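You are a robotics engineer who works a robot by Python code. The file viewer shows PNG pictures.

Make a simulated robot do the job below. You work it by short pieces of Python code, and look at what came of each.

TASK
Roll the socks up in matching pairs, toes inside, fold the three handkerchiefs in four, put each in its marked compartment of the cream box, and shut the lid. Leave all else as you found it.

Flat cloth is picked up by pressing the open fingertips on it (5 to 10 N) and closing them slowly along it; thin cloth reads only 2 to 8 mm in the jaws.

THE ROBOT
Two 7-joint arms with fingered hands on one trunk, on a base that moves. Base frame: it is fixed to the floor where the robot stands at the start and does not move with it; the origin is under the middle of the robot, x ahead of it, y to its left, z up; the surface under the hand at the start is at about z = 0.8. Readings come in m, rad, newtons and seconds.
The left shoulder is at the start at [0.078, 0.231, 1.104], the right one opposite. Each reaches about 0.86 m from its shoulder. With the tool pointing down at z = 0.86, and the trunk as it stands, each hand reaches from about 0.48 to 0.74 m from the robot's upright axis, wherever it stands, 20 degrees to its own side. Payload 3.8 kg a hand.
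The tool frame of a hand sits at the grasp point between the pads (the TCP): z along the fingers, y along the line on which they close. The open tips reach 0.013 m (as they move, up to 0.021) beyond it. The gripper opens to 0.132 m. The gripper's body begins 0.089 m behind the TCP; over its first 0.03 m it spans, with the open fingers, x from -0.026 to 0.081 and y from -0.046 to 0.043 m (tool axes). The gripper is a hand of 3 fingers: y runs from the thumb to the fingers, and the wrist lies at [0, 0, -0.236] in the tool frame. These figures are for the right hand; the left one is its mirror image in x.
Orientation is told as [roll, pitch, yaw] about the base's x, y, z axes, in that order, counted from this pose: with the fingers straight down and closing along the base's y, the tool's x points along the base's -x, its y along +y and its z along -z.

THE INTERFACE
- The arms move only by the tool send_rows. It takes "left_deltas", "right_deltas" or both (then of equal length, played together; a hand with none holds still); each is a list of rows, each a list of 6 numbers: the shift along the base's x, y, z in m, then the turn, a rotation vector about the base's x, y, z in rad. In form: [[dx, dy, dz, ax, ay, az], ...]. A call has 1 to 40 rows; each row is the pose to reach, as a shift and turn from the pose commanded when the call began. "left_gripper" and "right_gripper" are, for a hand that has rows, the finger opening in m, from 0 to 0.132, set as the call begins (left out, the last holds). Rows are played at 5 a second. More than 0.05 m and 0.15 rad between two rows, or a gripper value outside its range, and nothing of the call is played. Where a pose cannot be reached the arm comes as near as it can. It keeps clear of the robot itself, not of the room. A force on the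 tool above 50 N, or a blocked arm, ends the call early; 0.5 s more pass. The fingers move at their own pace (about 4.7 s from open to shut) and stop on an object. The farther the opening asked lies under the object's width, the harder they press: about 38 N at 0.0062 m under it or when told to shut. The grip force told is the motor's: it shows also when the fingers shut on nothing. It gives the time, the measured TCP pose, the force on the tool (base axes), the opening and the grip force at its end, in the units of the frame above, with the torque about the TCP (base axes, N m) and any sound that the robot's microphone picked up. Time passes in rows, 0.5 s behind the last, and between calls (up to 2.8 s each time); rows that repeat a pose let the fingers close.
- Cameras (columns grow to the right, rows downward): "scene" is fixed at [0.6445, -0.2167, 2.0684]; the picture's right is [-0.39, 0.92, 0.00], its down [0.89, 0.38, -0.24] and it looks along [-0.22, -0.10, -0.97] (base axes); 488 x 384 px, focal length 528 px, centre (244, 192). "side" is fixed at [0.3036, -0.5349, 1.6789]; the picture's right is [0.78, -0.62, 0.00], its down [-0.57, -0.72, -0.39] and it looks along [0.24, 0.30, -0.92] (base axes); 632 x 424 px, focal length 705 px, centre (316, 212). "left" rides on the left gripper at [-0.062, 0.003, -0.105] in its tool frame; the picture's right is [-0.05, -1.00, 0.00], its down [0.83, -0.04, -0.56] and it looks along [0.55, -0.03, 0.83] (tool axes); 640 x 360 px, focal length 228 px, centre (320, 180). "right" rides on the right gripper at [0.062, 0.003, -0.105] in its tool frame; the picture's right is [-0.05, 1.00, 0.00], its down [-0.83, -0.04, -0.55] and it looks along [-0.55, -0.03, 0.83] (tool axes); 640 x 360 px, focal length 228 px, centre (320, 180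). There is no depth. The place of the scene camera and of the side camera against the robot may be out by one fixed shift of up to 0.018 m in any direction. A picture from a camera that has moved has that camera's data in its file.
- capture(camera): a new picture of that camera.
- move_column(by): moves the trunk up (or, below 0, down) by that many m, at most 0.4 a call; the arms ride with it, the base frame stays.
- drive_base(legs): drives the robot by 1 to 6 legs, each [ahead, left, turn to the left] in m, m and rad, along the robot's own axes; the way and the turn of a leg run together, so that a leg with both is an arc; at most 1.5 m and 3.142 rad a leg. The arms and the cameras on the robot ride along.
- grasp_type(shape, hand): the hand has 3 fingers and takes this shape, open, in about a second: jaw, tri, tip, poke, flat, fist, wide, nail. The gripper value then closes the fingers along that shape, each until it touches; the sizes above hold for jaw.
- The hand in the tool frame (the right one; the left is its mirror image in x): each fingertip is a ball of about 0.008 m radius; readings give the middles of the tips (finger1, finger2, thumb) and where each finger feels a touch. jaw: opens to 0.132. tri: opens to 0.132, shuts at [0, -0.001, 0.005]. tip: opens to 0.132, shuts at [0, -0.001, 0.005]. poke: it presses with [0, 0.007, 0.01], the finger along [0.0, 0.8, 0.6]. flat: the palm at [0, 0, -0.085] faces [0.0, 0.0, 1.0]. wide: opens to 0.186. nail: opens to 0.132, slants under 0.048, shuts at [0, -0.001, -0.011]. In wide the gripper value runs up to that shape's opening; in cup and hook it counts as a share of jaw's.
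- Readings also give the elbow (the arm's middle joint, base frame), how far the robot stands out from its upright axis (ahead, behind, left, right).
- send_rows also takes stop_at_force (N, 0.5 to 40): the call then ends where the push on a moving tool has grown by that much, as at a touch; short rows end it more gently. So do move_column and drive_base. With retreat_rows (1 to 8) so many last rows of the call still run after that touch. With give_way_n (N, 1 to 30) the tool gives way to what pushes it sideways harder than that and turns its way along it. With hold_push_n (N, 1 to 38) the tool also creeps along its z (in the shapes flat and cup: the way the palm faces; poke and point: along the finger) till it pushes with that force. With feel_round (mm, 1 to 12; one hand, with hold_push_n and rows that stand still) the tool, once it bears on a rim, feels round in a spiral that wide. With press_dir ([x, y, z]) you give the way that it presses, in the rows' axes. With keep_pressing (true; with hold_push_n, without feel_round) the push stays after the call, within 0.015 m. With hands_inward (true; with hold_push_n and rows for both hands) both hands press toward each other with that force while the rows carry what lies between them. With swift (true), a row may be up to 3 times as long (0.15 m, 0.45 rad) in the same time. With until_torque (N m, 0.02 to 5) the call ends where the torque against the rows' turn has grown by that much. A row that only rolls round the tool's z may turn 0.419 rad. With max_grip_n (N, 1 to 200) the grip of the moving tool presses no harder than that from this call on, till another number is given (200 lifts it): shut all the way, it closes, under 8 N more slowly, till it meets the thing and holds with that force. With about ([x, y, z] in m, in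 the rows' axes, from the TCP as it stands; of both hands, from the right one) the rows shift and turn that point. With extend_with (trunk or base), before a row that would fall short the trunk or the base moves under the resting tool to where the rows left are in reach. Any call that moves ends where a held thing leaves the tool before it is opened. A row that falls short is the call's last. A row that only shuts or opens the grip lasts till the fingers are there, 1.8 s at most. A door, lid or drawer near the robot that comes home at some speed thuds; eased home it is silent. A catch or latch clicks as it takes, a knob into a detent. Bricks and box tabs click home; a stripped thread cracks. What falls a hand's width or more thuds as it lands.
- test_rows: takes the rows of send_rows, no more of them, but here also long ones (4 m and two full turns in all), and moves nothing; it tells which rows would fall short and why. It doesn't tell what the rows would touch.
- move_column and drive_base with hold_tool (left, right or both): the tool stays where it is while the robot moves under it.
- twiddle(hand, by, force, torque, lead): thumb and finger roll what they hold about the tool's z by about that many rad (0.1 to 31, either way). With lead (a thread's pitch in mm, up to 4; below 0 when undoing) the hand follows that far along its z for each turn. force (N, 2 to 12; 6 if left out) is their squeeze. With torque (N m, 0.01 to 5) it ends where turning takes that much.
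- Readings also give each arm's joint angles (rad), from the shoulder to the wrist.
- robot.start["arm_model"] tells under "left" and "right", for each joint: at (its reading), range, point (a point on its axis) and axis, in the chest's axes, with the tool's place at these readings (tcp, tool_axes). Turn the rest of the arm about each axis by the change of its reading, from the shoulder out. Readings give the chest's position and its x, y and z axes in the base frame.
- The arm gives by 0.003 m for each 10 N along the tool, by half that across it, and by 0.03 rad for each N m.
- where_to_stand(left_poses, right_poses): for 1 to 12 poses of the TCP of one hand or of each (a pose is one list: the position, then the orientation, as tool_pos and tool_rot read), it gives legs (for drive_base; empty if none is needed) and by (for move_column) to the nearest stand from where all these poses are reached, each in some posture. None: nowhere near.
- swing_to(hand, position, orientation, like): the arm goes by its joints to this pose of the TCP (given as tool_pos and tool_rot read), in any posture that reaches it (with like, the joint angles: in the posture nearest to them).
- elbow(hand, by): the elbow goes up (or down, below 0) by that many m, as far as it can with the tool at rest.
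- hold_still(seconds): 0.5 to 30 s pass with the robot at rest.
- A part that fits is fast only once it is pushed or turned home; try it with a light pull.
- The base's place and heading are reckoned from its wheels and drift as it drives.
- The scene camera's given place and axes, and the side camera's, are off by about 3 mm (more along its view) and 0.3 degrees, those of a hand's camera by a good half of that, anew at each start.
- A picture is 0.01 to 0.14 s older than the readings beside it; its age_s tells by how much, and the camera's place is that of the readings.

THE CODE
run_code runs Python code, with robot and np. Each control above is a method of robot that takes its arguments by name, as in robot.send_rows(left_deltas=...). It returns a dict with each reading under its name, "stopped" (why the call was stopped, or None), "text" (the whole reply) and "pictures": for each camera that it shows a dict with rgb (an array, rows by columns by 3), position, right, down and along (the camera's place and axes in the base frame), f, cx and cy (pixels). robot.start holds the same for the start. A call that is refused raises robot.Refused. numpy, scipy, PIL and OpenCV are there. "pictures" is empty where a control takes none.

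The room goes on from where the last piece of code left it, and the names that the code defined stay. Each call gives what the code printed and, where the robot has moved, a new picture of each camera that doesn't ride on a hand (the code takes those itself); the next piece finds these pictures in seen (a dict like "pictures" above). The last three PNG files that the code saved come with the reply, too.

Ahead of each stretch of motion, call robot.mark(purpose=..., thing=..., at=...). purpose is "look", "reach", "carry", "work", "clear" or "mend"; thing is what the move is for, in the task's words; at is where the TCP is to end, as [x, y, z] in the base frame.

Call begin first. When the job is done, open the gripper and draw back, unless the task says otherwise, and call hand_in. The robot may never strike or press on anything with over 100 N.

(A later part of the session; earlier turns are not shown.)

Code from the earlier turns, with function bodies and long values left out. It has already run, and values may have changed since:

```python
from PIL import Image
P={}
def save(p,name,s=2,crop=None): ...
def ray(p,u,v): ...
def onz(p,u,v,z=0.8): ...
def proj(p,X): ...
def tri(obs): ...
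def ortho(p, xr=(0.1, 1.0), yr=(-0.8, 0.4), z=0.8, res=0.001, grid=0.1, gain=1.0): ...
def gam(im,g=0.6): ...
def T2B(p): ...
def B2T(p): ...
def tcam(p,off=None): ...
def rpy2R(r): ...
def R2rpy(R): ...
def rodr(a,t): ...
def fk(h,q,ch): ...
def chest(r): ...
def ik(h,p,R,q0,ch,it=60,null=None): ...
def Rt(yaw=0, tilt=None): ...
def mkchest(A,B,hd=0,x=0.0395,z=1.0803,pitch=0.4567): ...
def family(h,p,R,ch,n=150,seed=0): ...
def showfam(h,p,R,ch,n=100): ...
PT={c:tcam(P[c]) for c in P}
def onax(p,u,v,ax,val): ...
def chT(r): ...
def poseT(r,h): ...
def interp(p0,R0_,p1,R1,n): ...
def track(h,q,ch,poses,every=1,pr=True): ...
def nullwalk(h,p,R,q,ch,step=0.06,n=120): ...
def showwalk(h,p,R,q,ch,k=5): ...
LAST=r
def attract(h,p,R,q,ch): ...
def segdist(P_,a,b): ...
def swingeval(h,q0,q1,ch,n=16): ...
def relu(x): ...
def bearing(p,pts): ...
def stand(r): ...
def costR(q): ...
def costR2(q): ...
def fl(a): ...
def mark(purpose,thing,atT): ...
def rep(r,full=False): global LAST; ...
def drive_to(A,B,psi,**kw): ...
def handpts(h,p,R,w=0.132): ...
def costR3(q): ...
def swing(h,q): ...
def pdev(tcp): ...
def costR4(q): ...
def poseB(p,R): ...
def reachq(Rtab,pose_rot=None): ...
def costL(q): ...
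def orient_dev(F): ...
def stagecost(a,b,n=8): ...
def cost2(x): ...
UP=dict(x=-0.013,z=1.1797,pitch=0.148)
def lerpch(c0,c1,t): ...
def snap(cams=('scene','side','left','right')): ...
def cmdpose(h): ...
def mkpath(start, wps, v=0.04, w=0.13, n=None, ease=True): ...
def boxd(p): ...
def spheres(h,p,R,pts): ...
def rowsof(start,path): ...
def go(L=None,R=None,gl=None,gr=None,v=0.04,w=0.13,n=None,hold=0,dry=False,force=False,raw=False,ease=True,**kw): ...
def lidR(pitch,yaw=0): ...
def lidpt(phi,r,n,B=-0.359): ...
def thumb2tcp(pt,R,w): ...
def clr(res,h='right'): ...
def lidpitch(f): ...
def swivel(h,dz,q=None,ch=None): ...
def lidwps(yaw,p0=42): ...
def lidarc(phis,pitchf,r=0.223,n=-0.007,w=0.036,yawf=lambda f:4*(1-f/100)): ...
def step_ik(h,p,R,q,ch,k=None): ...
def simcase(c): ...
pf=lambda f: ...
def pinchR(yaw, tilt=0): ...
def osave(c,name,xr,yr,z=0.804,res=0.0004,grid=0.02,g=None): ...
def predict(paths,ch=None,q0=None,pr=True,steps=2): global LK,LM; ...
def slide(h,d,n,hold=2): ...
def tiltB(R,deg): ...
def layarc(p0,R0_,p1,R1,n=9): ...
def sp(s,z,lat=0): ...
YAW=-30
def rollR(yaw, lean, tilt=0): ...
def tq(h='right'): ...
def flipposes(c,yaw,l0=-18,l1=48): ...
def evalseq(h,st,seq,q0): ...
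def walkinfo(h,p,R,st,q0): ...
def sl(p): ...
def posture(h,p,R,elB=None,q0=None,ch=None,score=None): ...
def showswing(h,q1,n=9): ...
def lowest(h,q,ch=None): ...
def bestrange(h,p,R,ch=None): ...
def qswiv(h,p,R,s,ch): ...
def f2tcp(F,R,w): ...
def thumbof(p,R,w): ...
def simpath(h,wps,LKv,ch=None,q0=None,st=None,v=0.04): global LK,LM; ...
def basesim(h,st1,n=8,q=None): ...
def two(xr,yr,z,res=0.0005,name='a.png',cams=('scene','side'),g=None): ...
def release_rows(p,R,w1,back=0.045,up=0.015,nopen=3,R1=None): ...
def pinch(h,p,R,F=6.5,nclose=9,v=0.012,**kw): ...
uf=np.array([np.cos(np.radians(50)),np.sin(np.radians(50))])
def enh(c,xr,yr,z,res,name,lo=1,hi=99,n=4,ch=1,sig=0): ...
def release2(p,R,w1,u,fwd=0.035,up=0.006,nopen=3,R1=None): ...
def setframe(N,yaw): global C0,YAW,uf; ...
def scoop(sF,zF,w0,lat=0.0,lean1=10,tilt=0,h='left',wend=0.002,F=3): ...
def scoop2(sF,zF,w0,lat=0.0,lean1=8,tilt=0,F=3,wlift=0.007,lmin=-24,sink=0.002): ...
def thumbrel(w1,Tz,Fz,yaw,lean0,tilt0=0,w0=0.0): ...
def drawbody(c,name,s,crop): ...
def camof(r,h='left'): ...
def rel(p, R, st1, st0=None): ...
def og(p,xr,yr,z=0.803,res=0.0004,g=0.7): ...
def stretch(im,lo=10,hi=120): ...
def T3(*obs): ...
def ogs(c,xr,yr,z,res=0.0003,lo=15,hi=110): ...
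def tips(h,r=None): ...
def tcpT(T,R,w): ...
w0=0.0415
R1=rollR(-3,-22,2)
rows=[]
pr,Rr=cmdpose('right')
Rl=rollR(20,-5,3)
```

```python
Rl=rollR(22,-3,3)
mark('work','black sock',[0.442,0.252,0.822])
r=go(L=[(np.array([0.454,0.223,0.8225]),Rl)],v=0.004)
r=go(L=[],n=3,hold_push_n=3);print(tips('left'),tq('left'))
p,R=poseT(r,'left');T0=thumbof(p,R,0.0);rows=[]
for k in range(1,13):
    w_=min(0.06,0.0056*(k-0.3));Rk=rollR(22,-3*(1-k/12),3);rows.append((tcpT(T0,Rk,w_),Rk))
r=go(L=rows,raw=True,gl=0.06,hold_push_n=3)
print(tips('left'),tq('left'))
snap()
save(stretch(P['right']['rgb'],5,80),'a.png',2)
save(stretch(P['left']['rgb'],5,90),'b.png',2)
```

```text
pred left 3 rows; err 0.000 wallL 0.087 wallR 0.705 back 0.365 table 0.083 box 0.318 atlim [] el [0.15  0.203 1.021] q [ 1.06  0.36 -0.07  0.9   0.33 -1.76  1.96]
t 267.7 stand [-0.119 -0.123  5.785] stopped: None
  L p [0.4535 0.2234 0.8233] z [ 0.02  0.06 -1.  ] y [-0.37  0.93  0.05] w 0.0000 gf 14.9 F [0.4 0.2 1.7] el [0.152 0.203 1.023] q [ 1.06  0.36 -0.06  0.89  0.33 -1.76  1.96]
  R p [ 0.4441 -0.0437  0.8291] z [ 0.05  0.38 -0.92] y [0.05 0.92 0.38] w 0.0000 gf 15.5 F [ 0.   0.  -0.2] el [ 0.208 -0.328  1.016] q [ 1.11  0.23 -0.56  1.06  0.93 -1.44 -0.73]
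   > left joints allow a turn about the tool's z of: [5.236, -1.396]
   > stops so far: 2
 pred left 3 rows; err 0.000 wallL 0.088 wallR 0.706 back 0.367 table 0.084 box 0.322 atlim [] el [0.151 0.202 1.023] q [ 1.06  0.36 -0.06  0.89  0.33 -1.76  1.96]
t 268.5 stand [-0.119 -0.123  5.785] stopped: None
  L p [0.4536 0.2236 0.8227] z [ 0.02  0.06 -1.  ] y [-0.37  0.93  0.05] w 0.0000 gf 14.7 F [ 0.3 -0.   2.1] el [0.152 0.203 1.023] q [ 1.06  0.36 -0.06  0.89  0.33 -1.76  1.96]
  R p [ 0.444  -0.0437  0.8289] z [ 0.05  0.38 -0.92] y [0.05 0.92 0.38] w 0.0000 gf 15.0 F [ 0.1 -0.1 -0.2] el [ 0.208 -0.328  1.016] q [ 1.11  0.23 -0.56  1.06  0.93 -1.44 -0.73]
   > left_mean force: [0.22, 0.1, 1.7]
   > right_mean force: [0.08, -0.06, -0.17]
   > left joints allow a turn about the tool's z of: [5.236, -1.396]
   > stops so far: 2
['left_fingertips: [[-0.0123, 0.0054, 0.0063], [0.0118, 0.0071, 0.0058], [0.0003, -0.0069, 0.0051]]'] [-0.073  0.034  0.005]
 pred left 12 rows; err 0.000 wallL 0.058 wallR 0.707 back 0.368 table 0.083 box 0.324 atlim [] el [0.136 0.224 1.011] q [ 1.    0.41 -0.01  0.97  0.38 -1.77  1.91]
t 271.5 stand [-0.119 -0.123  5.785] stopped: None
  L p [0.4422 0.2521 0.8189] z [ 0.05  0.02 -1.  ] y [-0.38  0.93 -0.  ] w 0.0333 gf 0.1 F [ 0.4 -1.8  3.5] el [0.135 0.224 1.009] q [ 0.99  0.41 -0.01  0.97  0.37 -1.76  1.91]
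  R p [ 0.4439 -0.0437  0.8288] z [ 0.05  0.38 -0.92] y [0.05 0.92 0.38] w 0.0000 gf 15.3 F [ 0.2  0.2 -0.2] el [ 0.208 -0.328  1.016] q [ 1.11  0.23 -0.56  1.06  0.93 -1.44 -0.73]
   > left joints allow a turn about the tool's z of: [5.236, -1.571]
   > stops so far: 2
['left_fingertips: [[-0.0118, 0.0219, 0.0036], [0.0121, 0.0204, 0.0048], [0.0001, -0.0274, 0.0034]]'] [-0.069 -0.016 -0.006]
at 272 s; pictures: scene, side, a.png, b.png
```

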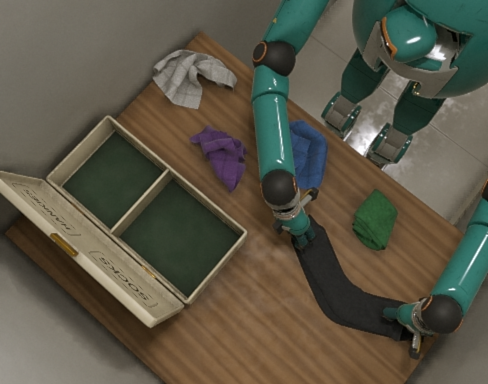

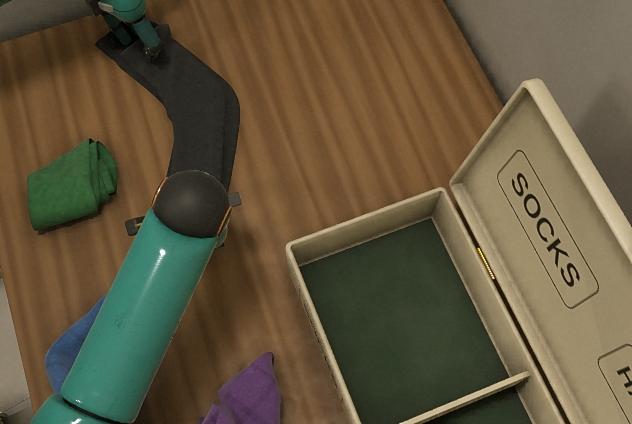

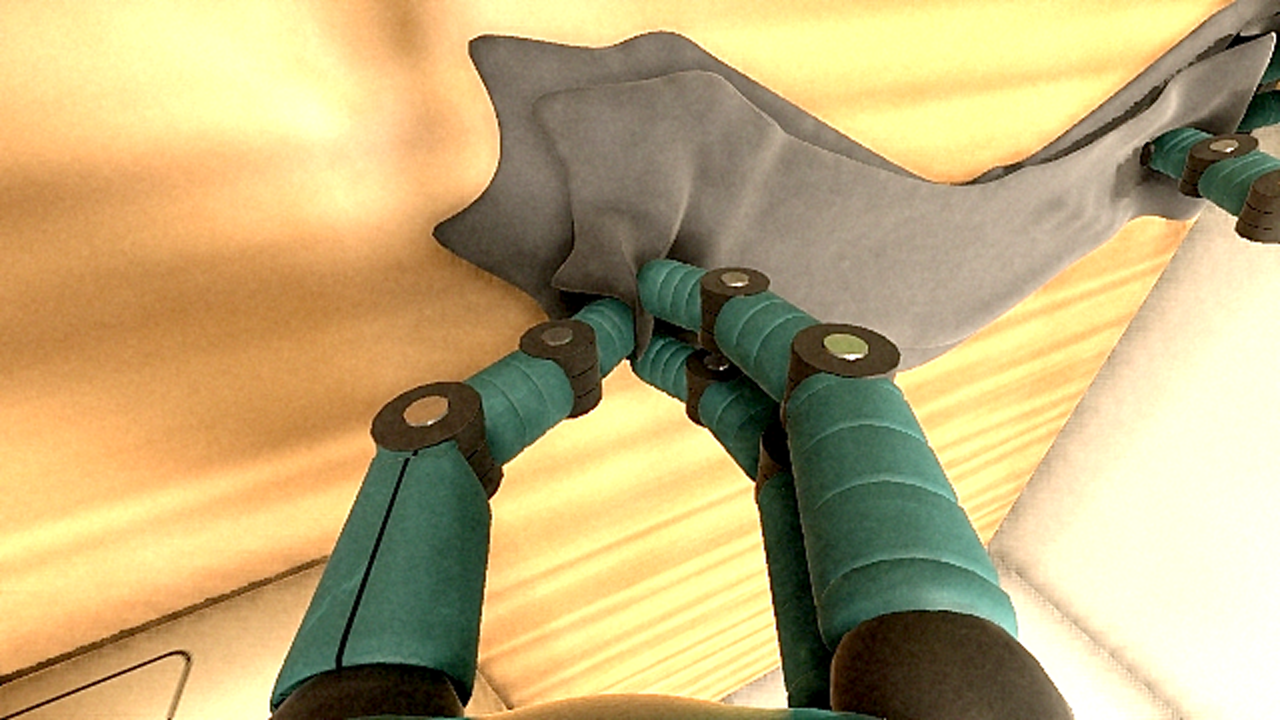

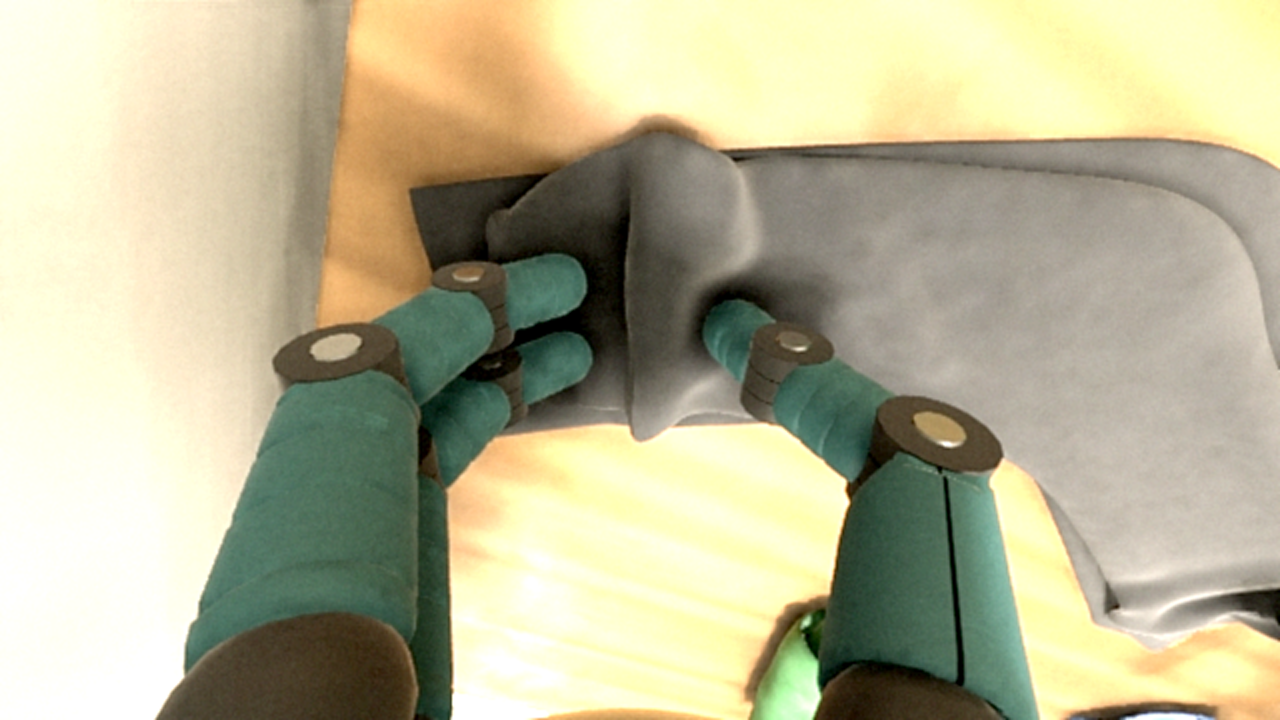

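```python
c=robot.capture(camera='left');print(c['text'][:1500])
save(stretch(c['pictures']['left']['rgb'],5,90),'b.png',2)
```

```text
taken
at 272 s; pictures: b.png
```

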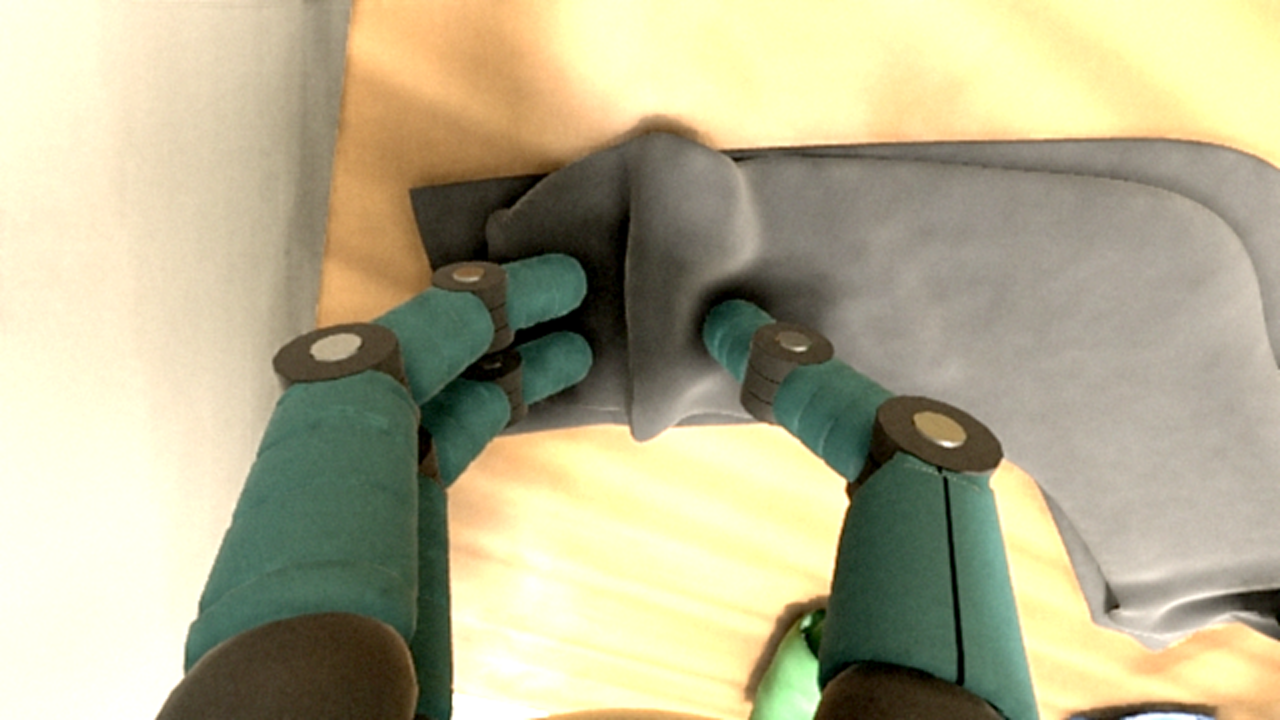

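```python
pl,Rl=cmdpose('left');pr,Rr=cmdpose('right')
mark('clear','black socks',pl+[0,0,0.05])
r=go(L=[(pl+[0,0,z],Rl) for z in (0.001,0.003,0.008,0.018)],R=[(pr+np.array([0.001,-0.009,-0.004])*t,Rr) for t in (0.25,0.55,0.85,1)],raw=True,gl=0.042)
pl,Rl=cmdpose('left');pr,Rr=cmdpose('right')
r=go(L=[(pl+[0,0,z],Rl) for z in (0.01,0.022,0.033,0.04,0.043,0.045,0.045)],R=[(pr+d,Rr) for d in np.array([[0,0,0],[0,-0.001,0.001],[0,-0.004,0.002],[0,-0.01,0.004],[0,-0.018,0.009],[0,-0.026,0.02],[0,-0.032,0.035]])],raw=True,gr=0.042)
snap()
save(stretch(P['right']['rgb'],5,80),'a.png',2)
save(stretch(P['left']['rgb'],5,90),'b.png',2)
Image.fromarray(np.vstack([og(PT['scene'],(0.33,0.58),(-0.12,0.36),0.805,0.0005,0.55),ogs('side',(0.33,0.58),(-0.12,0.36),0.805,0.0005)])).save('c.png')
```

```text
pred left 4 rows; err 0.000 wallL 0.057 wallR 0.716 back 0.381 table 0.079 box 0.357 atlim [] el [0.137 0.226 1.014] q [ 1.01  0.42 -0.    0.99  0.38 -1.8   1.92]
 pred right 4 rows; err 0.000 wallL 0.400 wallR 0.199 back 0.412 table 0.078 box 0.056 atlim [] el [ 0.206 -0.334  1.012] q [ 1.09  0.24 -0.56  1.08  0.94 -1.44 -0.74]
 pred arms apart 0.244
t 272.8 stand [-0.119 -0.123  5.785] stopped: None
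  L p [0.442  0.2519 0.8356] z [ 0.05  0.02 -1.  ] y [-0.38  0.93 -0.  ] w 0.0439 gf 0.1 F [ 0.3  0.1 -0.1] el [0.137 0.226 1.013] q [ 1.    0.42 -0.    1.    0.37 -1.8   1.92]
  R p [ 0.445  -0.0524  0.8253] z [ 0.05  0.38 -0.92] y [0.05 0.92 0.38] w 0.0000 gf 15.1 F [ 0.1 -0.1 -0.3] el [ 0.206 -0.335  1.013] q [ 1.09  0.24 -0.56  1.08  0.94 -1.44 -0.74]
   > left joints allow a turn about the tool's z of: [5.236, -1.571]
   > right joints allow a turn about the tool's z of: [4.363, -2.269]
   > stops so far: 2
 pred left 7 rows; err 0.000 wallL 0.058 wallR 0.718 back 0.382 table 0.106 box 0.360 atlim [] el [0.145 0.23  1.028] q [ 1.05  0.44  0.01  1.06  0.39 -1.91  1.93]
 pred right 7 rows; err 0.000 wallL 0.407 wallR 0.172 back 0.412 table 0.078 box 0.053 atlim [] el [ 0.21  -0.363  1.016] q [ 1.08  0.33 -0.52  1.21  0.98 -1.54 -0.71]
 pred arms apart 0.251
   alt left elbow B range 0.228 0.25 end [0.141 0.25  1.038] ok True
t 274.8 stand [-0.119 -0.123  5.785] stopped: None
  L p [0.4419 0.2528 0.8806] z [ 0.05  0.02 -1.  ] y [-0.38  0.93 -0.  ] w 0.0428 gf 0.1 F [-0.  -0.5  0. ] el [0.145 0.23  1.028] q [ 1.05  0.44  0.02  1.06  0.38 -1.91  1.92]
  R p [ 0.4451 -0.085   0.8602] z [ 0.05  0.38 -0.92] y [0.05 0.92 0.38] w 0.0425 gf 0.0 F [-0.1 -0.2 -0.4] el [ 0.21  -0.364  1.017] q [ 1.08  0.33 -0.52  1.21  0.98 -1.54 -0.71]
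   > left joints allow a turn about the tool's z of: [5.236, -1.571]
   > right joints allow a turn about the tool's z of: [4.363, -2.269]
   > stops so far: 2
at 275 s; pictures: scene, side, a.png, b.png, c.png
```

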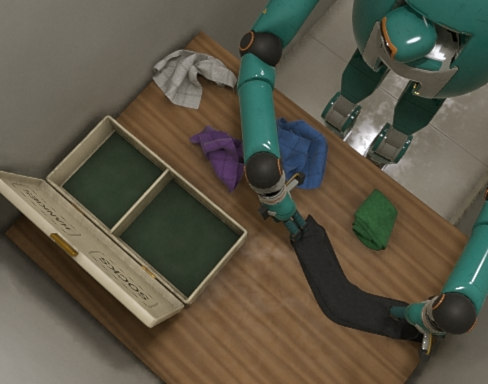

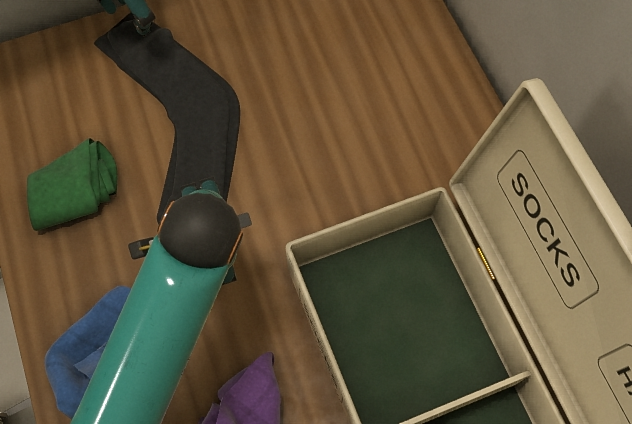

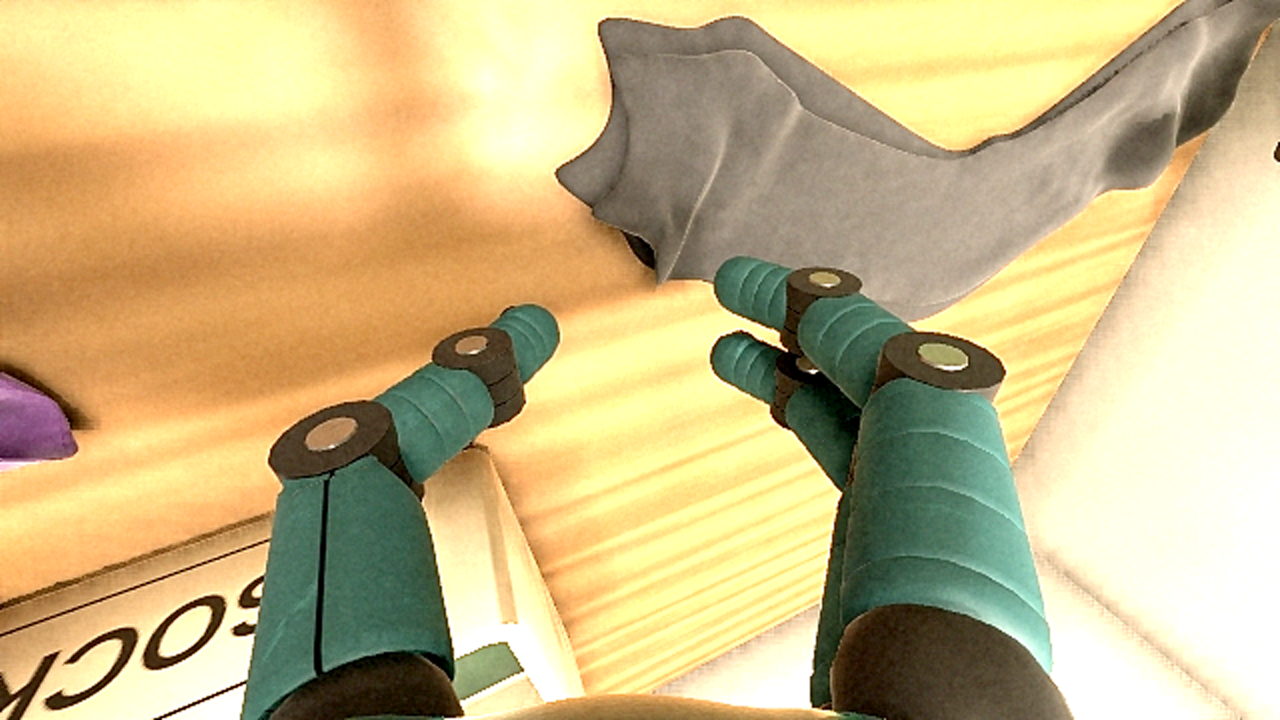

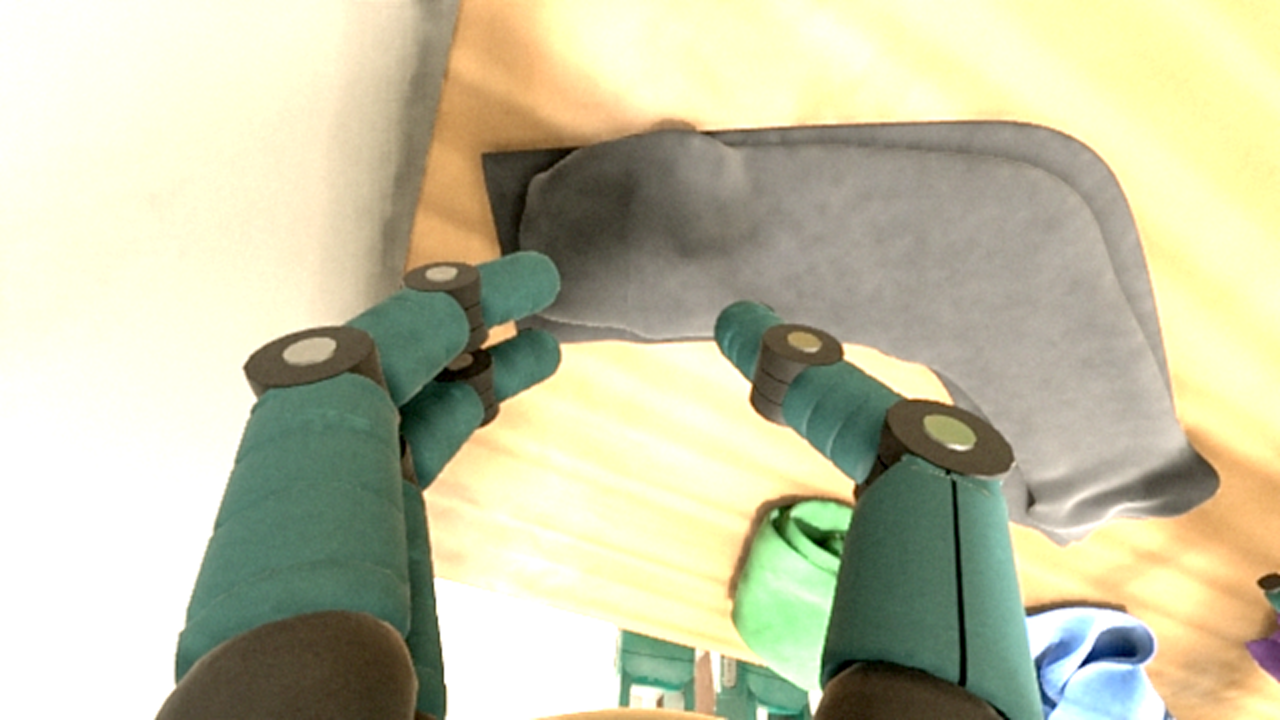

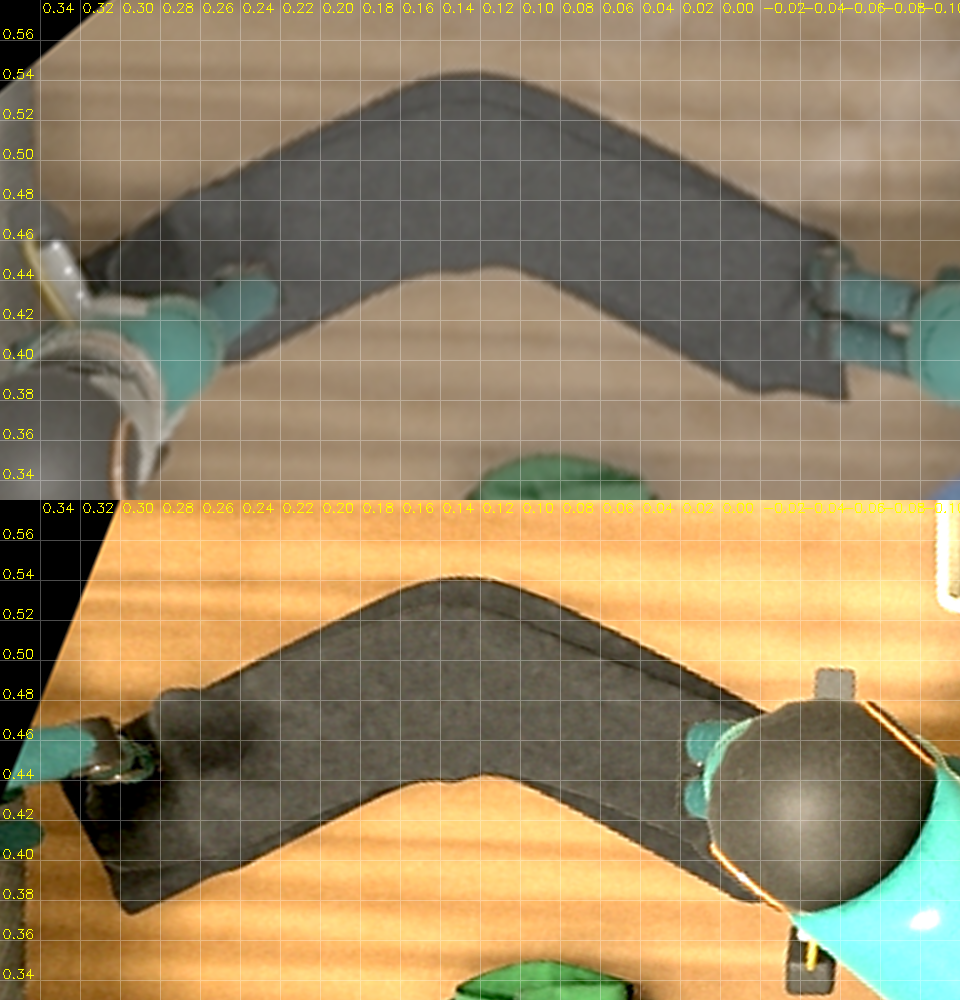

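```python
setframe((0.402,-0.061),-28)
ql=np.array(LAST['left_joint angles'])
for A0 in (-0.119,-0.095,-0.08):
    dA=A0+0.119
    hov=(sp(0.026,0.858)-[dA,0,0],rollR(-28,-4))
    for LKv in (0,1):
        ok,o=simpath('left',[(np.array([0.43,0.12,0.885]),rollR(0,-3,3)),hov],LKv)
        q1=o[-1][0];ch=mkchest(A0,-0.123,5.785,**UP)
        W=[(sp(0.026,0.8205),rollR(-28,-4)),(sp(0.035,0.855),rollR(-27,28)),(sp(0.09,0.831),rollR(-20,44,10)),(np.array([0.45,0.03,0.868]),rollR(-20,30,8)),(np.array([0.44,-0.02,0.825]),rollR(-22,-14)),(np.array([0.45,-0.02,0.858]),rollR(-18,18)),(np.array([0.462,0.04,0.833]),rollR(-8,44,5)),(np.array([0.46,0.01,0.825]),rollR(-12,-16)),(np.array([0.465,0.05,0.84]),rollR(5,45))]
        ok2,o2=simpath('left',W,LKv,ch=ch,q0={'left':q1},st=(hov[0]+[dA,0,0],hov[1]))
        Q=np.array([x[0] for x in o2]);E=np.array([x[2][3] for x in o2])
        print(A0,LKv,ok,o[-1][2][3].round(3),q1.round(2),'|',ok2,'err %.4f'%max(x[1] for x in o2),'q4min %.2f q6min %.2f'%(Q[:,3].min(),Q[:,5].min()),'elB',E[:,1].max().round(3))
```

```text
-0.119 0 True [0.164 0.106 1.021] [ 1.15  0.11 -0.47  1.12  0.52 -1.91  1.7 ] | True err 0.0002 q4min 0.52 q6min -1.86 elB 0.181
-0.119 1 True [0.178 0.135 1.049] [ 1.23  0.24 -0.72  1.13  0.82 -1.8   1.83] | True err 0.0002 q4min 0.52 q6min -1.75 elB 0.206
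-0.095 0 True [0.154 0.12  1.006] [ 1.09  0.14 -0.51  1.27  0.56 -1.96  1.76] | True err 0.0002 q4min 0.82 q6min -1.92 elB 0.187
-0.095 1 True [0.172 0.153 1.039] [ 1.19  0.28 -0.76  1.27  0.85 -1.84  1.92] | True err 0.0002 q4min 0.82 q6min -1.78 elB 0.228
-0.08 0 True [0.15  0.131 1.001] [ 1.07  0.17 -0.55  1.35  0.61 -1.98  1.82] | True err 0.0002 q4min 0.95 q6min -1.94 elB 0.194
-0.08 1 True [0.168 0.162 1.035] [ 1.17  0.31 -0.78  1.36  0.88 -1.86  1.97] | True err 0.0002 q4min 0.95 q6min -1.79 elB 0.243
at 275 s; pictures: scene, side
```

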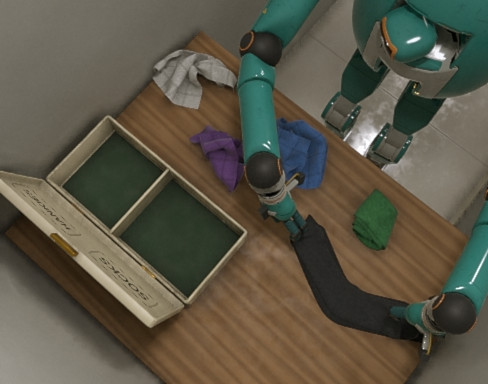

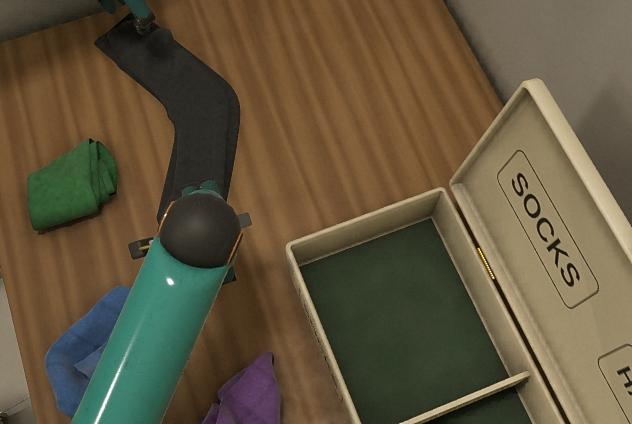

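```python
mark('reach','black socks: toes',sp(0.026,0.8205))
r=go(L=[(np.array([0.43,0.12,0.885]),rollR(0,-3,3)),(sp(0.026,0.856),rollR(-28,-4))],R=[(np.array([0.45,-0.15,0.915]),rollR(-10,-14,8)),(np.array([0.50,-0.28,0.95]),Rt(-20,[0,-17,0]))])
snap()
save(stretch(P['left']['rgb'],5,90),'a.png',2)
Image.fromarray(ogs('left',(0.35,0.52),(-0.11,0.08),0.808,0.00025,5,90)).save('b.png')
```

```text
pred left 9 rows; err 0.000 wallL 0.068 wallR 0.497 back 0.382 table 0.117 box 0.094 atlim [np.int64(6)] el [0.163 0.106 1.021] q [ 1.15  0.11 -0.47  1.12  0.52 -1.9   1.69]
 pred right 9 rows; err 0.000 wallL 0.446 wallR 0.077 back 0.385 table 0.125 box 0.073 atlim [] el [ 0.217 -0.458  1.066] q [ 1.11  0.66 -0.49  1.45  0.82 -1.78 -0.5 ]
 pred arms apart 0.134
   alt left elbow B range 0.135 0.226 end [0.178 0.135 1.048] ok True
   alt right elbow B range -0.466 -0.37 end [ 0.219 -0.466  1.076] ok True
t 277.0 stand [-0.119 -0.123  5.785] stopped: None
  L p [ 0.414  -0.0372  0.8556] z [ 0.03  0.07 -1.  ] y [0.47 0.88 0.07] w 0.0428 gf 0.1 F [-0.1 -0.2 -0.1] el [0.158 0.095 1.015] q [ 1.13  0.06 -0.4   1.11  0.42 -1.93  1.65]
  R p [ 0.5001 -0.2799  0.9496] z [ 0.29 -0.   -0.96] y [0.32 0.94 0.1 ] w 0.0425 gf 0.1 F [-0.7  0.3 -0.3] el [ 0.218 -0.458  1.067] q [ 1.11  0.66 -0.5   1.45  0.82 -1.78 -0.51]
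   > left joints allow a turn about the tool's z of: [4.887, -1.745]
   > right joints allow a turn about the tool's z of: [4.538, -2.618]
   > stops so far: 2
at 277 s; pictures: scene, side, a.png, b.png
```

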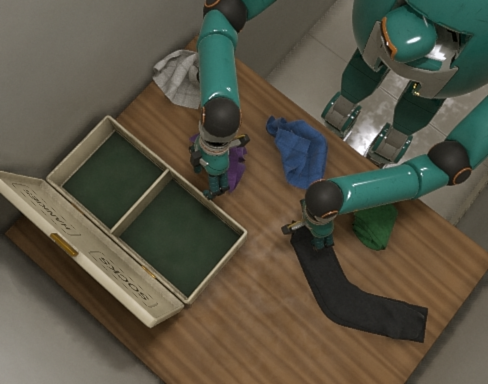

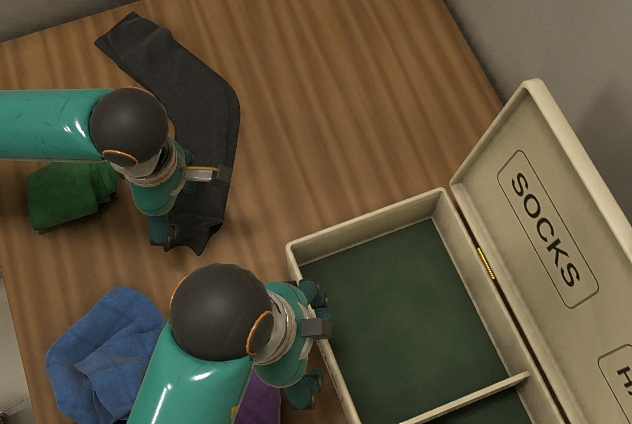

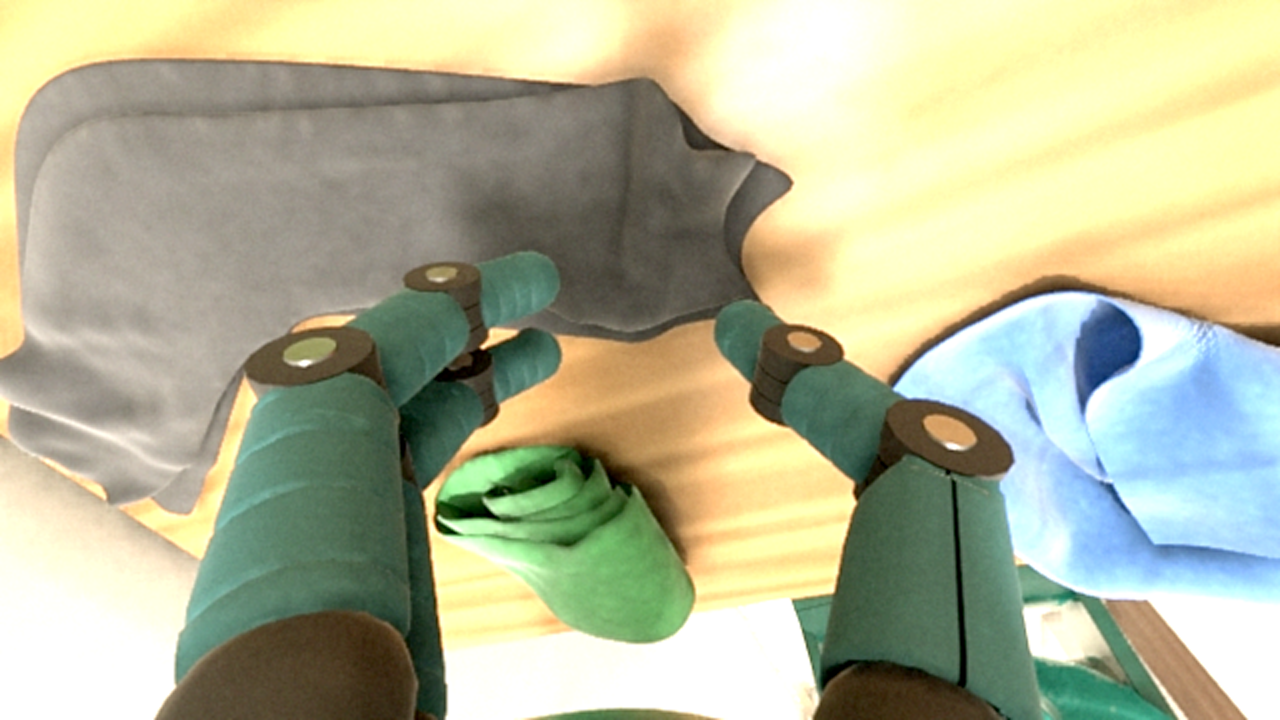

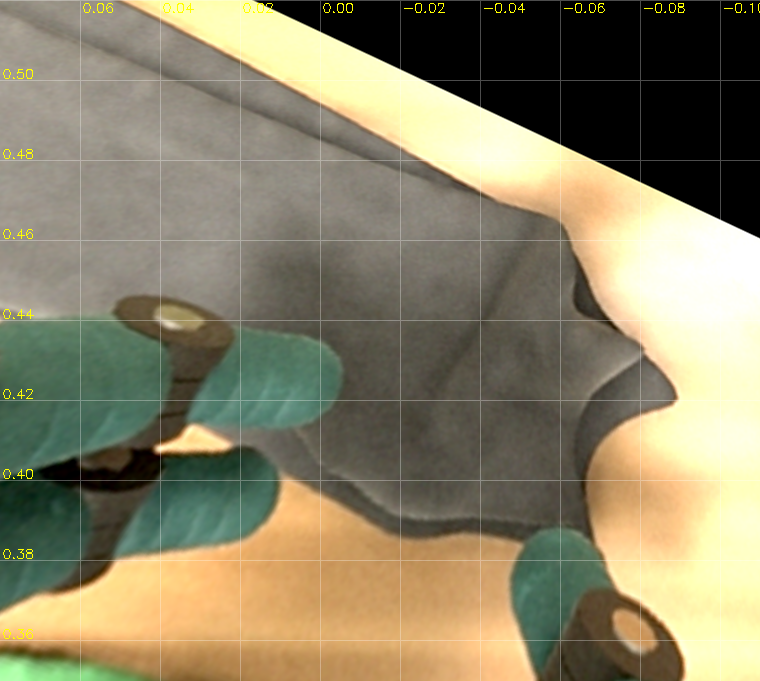

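```python
setframe((0.4065,-0.0675),-28)
Rg=rollR(YAW,-4)
r=go(L=[(sp(0.026,0.8205),Rg)],v=0.014)
r=go(L=[],n=3,hold_push_n=6);print(tq('left'),tips('left'))
mark('work','black socks: first fold at the toes',sp(0.09,0.831))
p0=cmdpose('left')[0];rows=[(p0+np.r_[uf*0.0005*k,0],Rg) for k in range(1,7)]
F=rows[-1][0]+Rg@np.array([0,0.011,0.005])
for l_,w_ in [(2,0.005),(8,0.002),(12,0.0),(12,0.0),(12,0.0)]:
    R=rollR(YAW,l_);rows.append((f2tcp(F-np.r_[uf*(0.005-w_)/2,0],R,w_),R))
r=go(L=rows,raw=True,gl=0.0,hold_push_n=6);print(tips('left'))
def look3(sc=(100,100,280,280)):
    snap(['left','side','scene']);save(stretch(P['left']['rgb'],5,110),'a.png',2);save(stretch(P['side']['rgb'],15,120),'b.png',5,sc)
look3()
```

```text
pred left 4 rows; err 0.000 wallL 0.194 wallR 0.491 back 0.406 table 0.081 box 0.067 atlim [] el [0.154 0.087 1.01 ] q [ 1.12  0.03 -0.42  1.01  0.4  -1.82  1.63]
   alt left elbow B range 0.097 0.098 end [0.16  0.098 1.017] ok True
t 278.3 stand [-0.119 -0.123  5.785] stopped: None
  L p [ 0.4178 -0.0443  0.8204] z [ 0.04  0.06 -1.  ] y [0.47 0.88 0.07] w 0.0428 gf 0.0 F [ 0.4 -0.2  0.5] el [0.153 0.088 1.008] q [ 1.11  0.04 -0.42  1.03  0.4  -1.82  1.62]
  R p [ 0.4998 -0.2798  0.9497] z [ 0.29 -0.   -0.96] y [0.32 0.94 0.1 ] w 0.0425 gf 0.0 F [-0.8  0.1 -0.5] el [ 0.218 -0.458  1.067] q [ 1.11  0.66 -0.5   1.45  0.82 -1.78 -0.51]
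   > left joints allow a turn about the tool's z of: [4.887, -1.745]
   > stops so far: 2
 pred left 3 rows; err 0.000 wallL 0.197 wallR 0.491 back 0.407 table 0.081 box 0.068 atlim [] el [0.153 0.088 1.008] q [ 1.11  0.03 -0.41  1.03  0.4  -1.82  1.62]
t 279.3 stand [-0.119 -0.123  5.785] stopped: None
  L p [ 0.4178 -0.0443  0.8174] z [ 0.04  0.06 -1.  ] y [0.47 0.88 0.07] w 0.0432 gf 0.1 F [-0.7  0.2  7.4] el [0.152 0.088 1.007] q [ 1.1   0.03 -0.41  1.02  0.4  -1.81  1.62]
  R p [ 0.4994 -0.2797  0.9491] z [ 0.29 -0.   -0.96] y [0.32 0.94 0.1 ] w 0.0425 gf 0.1 F [-0.8  0.1 -0.4] el [ 0.217 -0.458  1.067] q [ 1.11  0.66 -0.5   1.45  0.82 -1.78 -0.51]
   > left_mean force: [-0.39, -0.02, 3.99]
   > left_touch: [-, -, [-0.0024, -0.0328, 0.0136]]
   > right_mean force: [-0.65, 0.34, -0.31]
   > left joints allow a turn about the tool's z of: [4.887, -1.745]
   > stops so far: 2
[0.078 0.077 0.015] ['left_fingertips: [[-0.0122, 0.0292, 0.0051], [0.0123, 0.0284, 0.005], [-0.0001, -0.03, 0.0039]]', 'left_touch: [-, -, [-0.0024, -0.0328, 0.0136]]']
 pred left 11 rows; err 0.000 wallL 0.190 wallR 0.492 back 0.389 table 0.076 box 0.065 atlim [] el [0.162 0.1   1.021] q [ 1.14  0.07 -0.25  0.86  0.58 -1.78  1.49]
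t 281.9 stand [-0.119 -0.123  5.785] stopped: None
  L p [ 0.4211 -0.0394  0.8204] z [-0.1  -0.18 -0.98] y [ 0.46  0.87 -0.21] w 0.0000 gf 15.2 F [-0.5  0.9  4. ] el [0.162 0.099 1.021] q [ 1.14  0.07 -0.24  0.87  0.57 -1.78  1.49]
  R p [ 0.4994 -0.2799  0.9497] z [ 0.29 -0.   -0.96] y [0.32 0.94 0.1 ] w 0.0425 gf 0.0 F [-0.7  0.1 -0.5] el [ 0.217 -0.458  1.067] q [ 1.11  0.66 -0.5   1.45  0.82 -1.78 -0.5 ]
   > left_mean force: [0.36, 1.19, 5.49]
   > right_mean force: [-0.62, 0.4, -0.4]
   > left joints allow a turn about the tool's z of: [4.712, -1.92]
   > stops so far: 2
['left_fingertips: [[-0.0119, 0.0075, 0.0046], [0.0118, 0.0081, 0.005], [-0.0005, -0.0076, 0.0053]]']
at 283 s; pictures: scene, side, a.png, b.png
```

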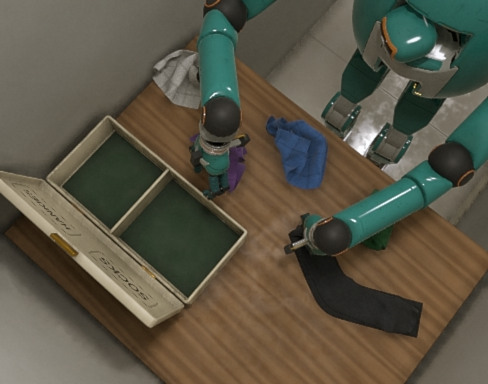

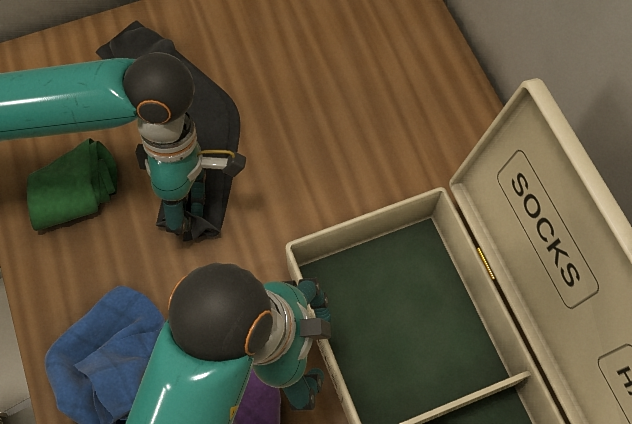

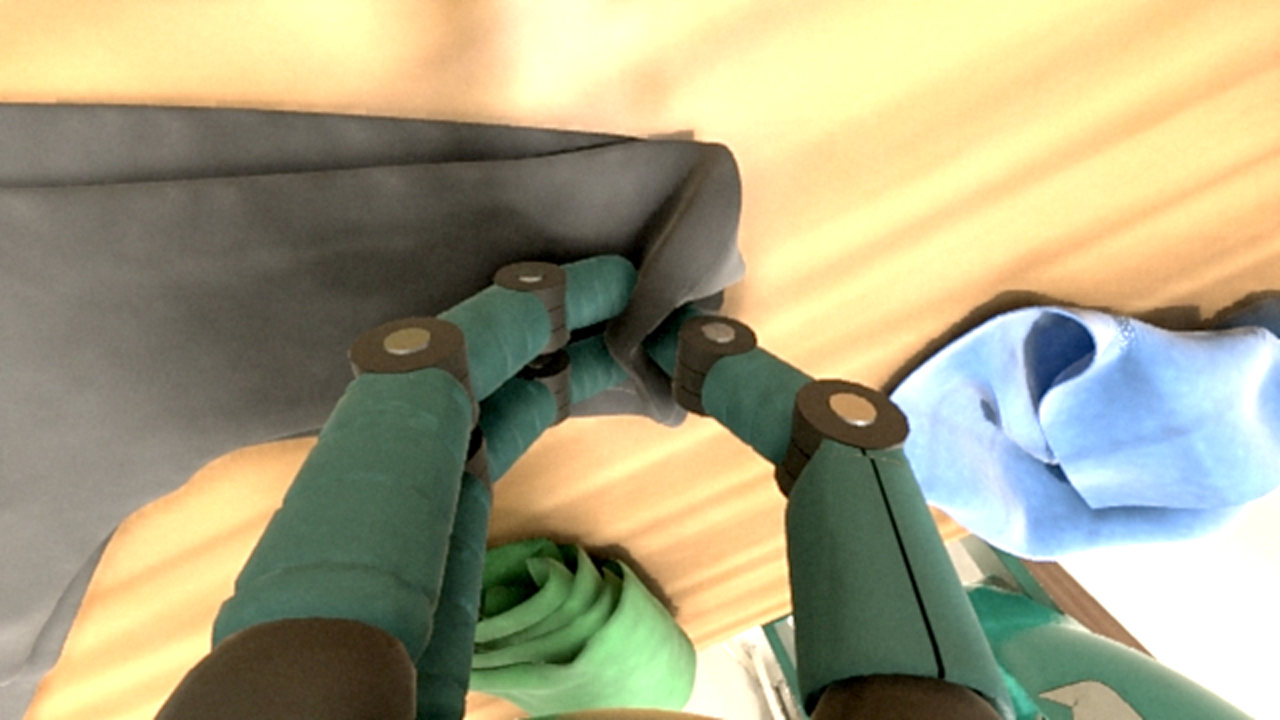

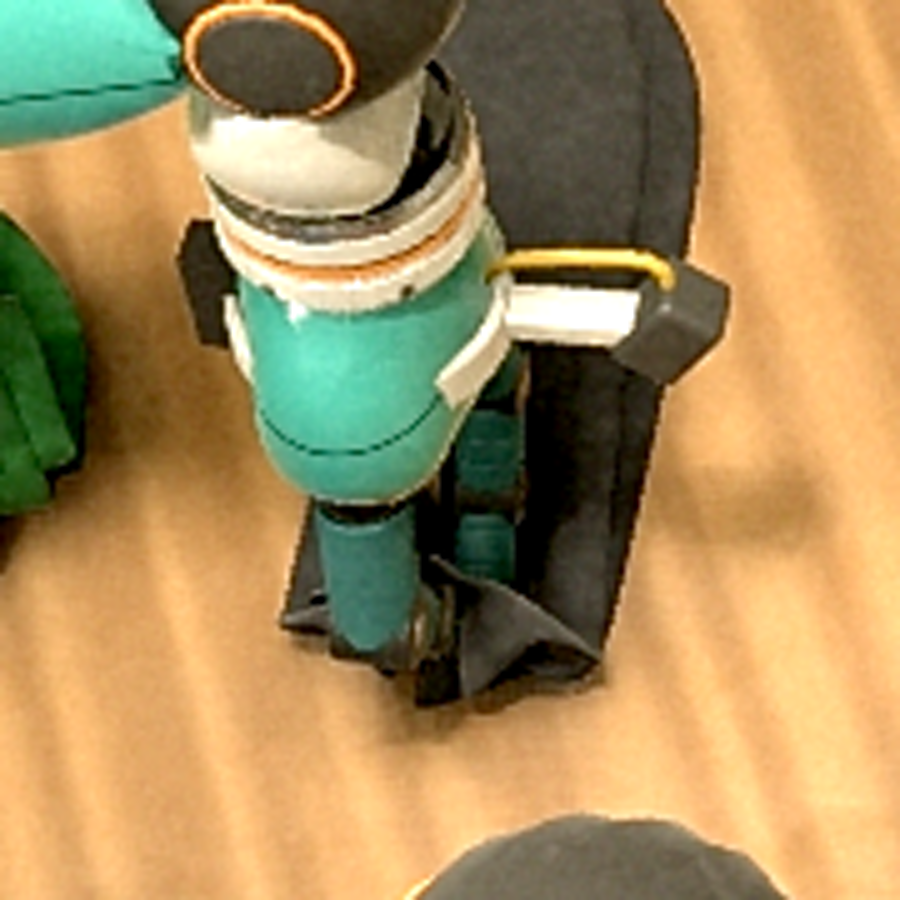

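```python
r=go(L=[(sp(0.035,0.855),rollR(-27,28,2)),(sp(0.062,0.848,-0.001),rollR(-25,38,7)),(sp(0.088,0.831,-0.003),rollR(-22,44,11))],v=0.013,w=0.085)
look3()
```

```text
pred left 10 rows; err 0.000 wallL 0.127 wallR 0.536 back 0.362 table 0.060 box 0.088 atlim [] el [0.168 0.156 1.034] q [ 1.14  0.21  0.13  0.56  0.91 -1.68  1.24]
t 285.4 stand [-0.119 -0.123  5.785] stopped: None
  L p [0.4448 0.012  0.8318] z [-0.08 -0.7  -0.71] y [ 0.27  0.67 -0.69] w 0.0000 gf 15.0 F [-1.7  1.   0.3] el [0.169 0.155 1.037] q [ 1.15  0.21  0.14  0.55  0.91 -1.68  1.23]
  R p [ 0.4999 -0.2801  0.9502] z [ 0.29 -0.   -0.96] y [0.32 0.94 0.1 ] w 0.0425 gf 0.1 F [-0.7  0.2 -0.1] el [ 0.217 -0.458  1.067] q [ 1.12  0.66 -0.5   1.45  0.82 -1.78 -0.51]
   > left joints allow a turn about the tool's z of: [4.189, -1.745]
   > stops so far: 2
at 286 s; pictures: scene, side, a.png, b.png
```

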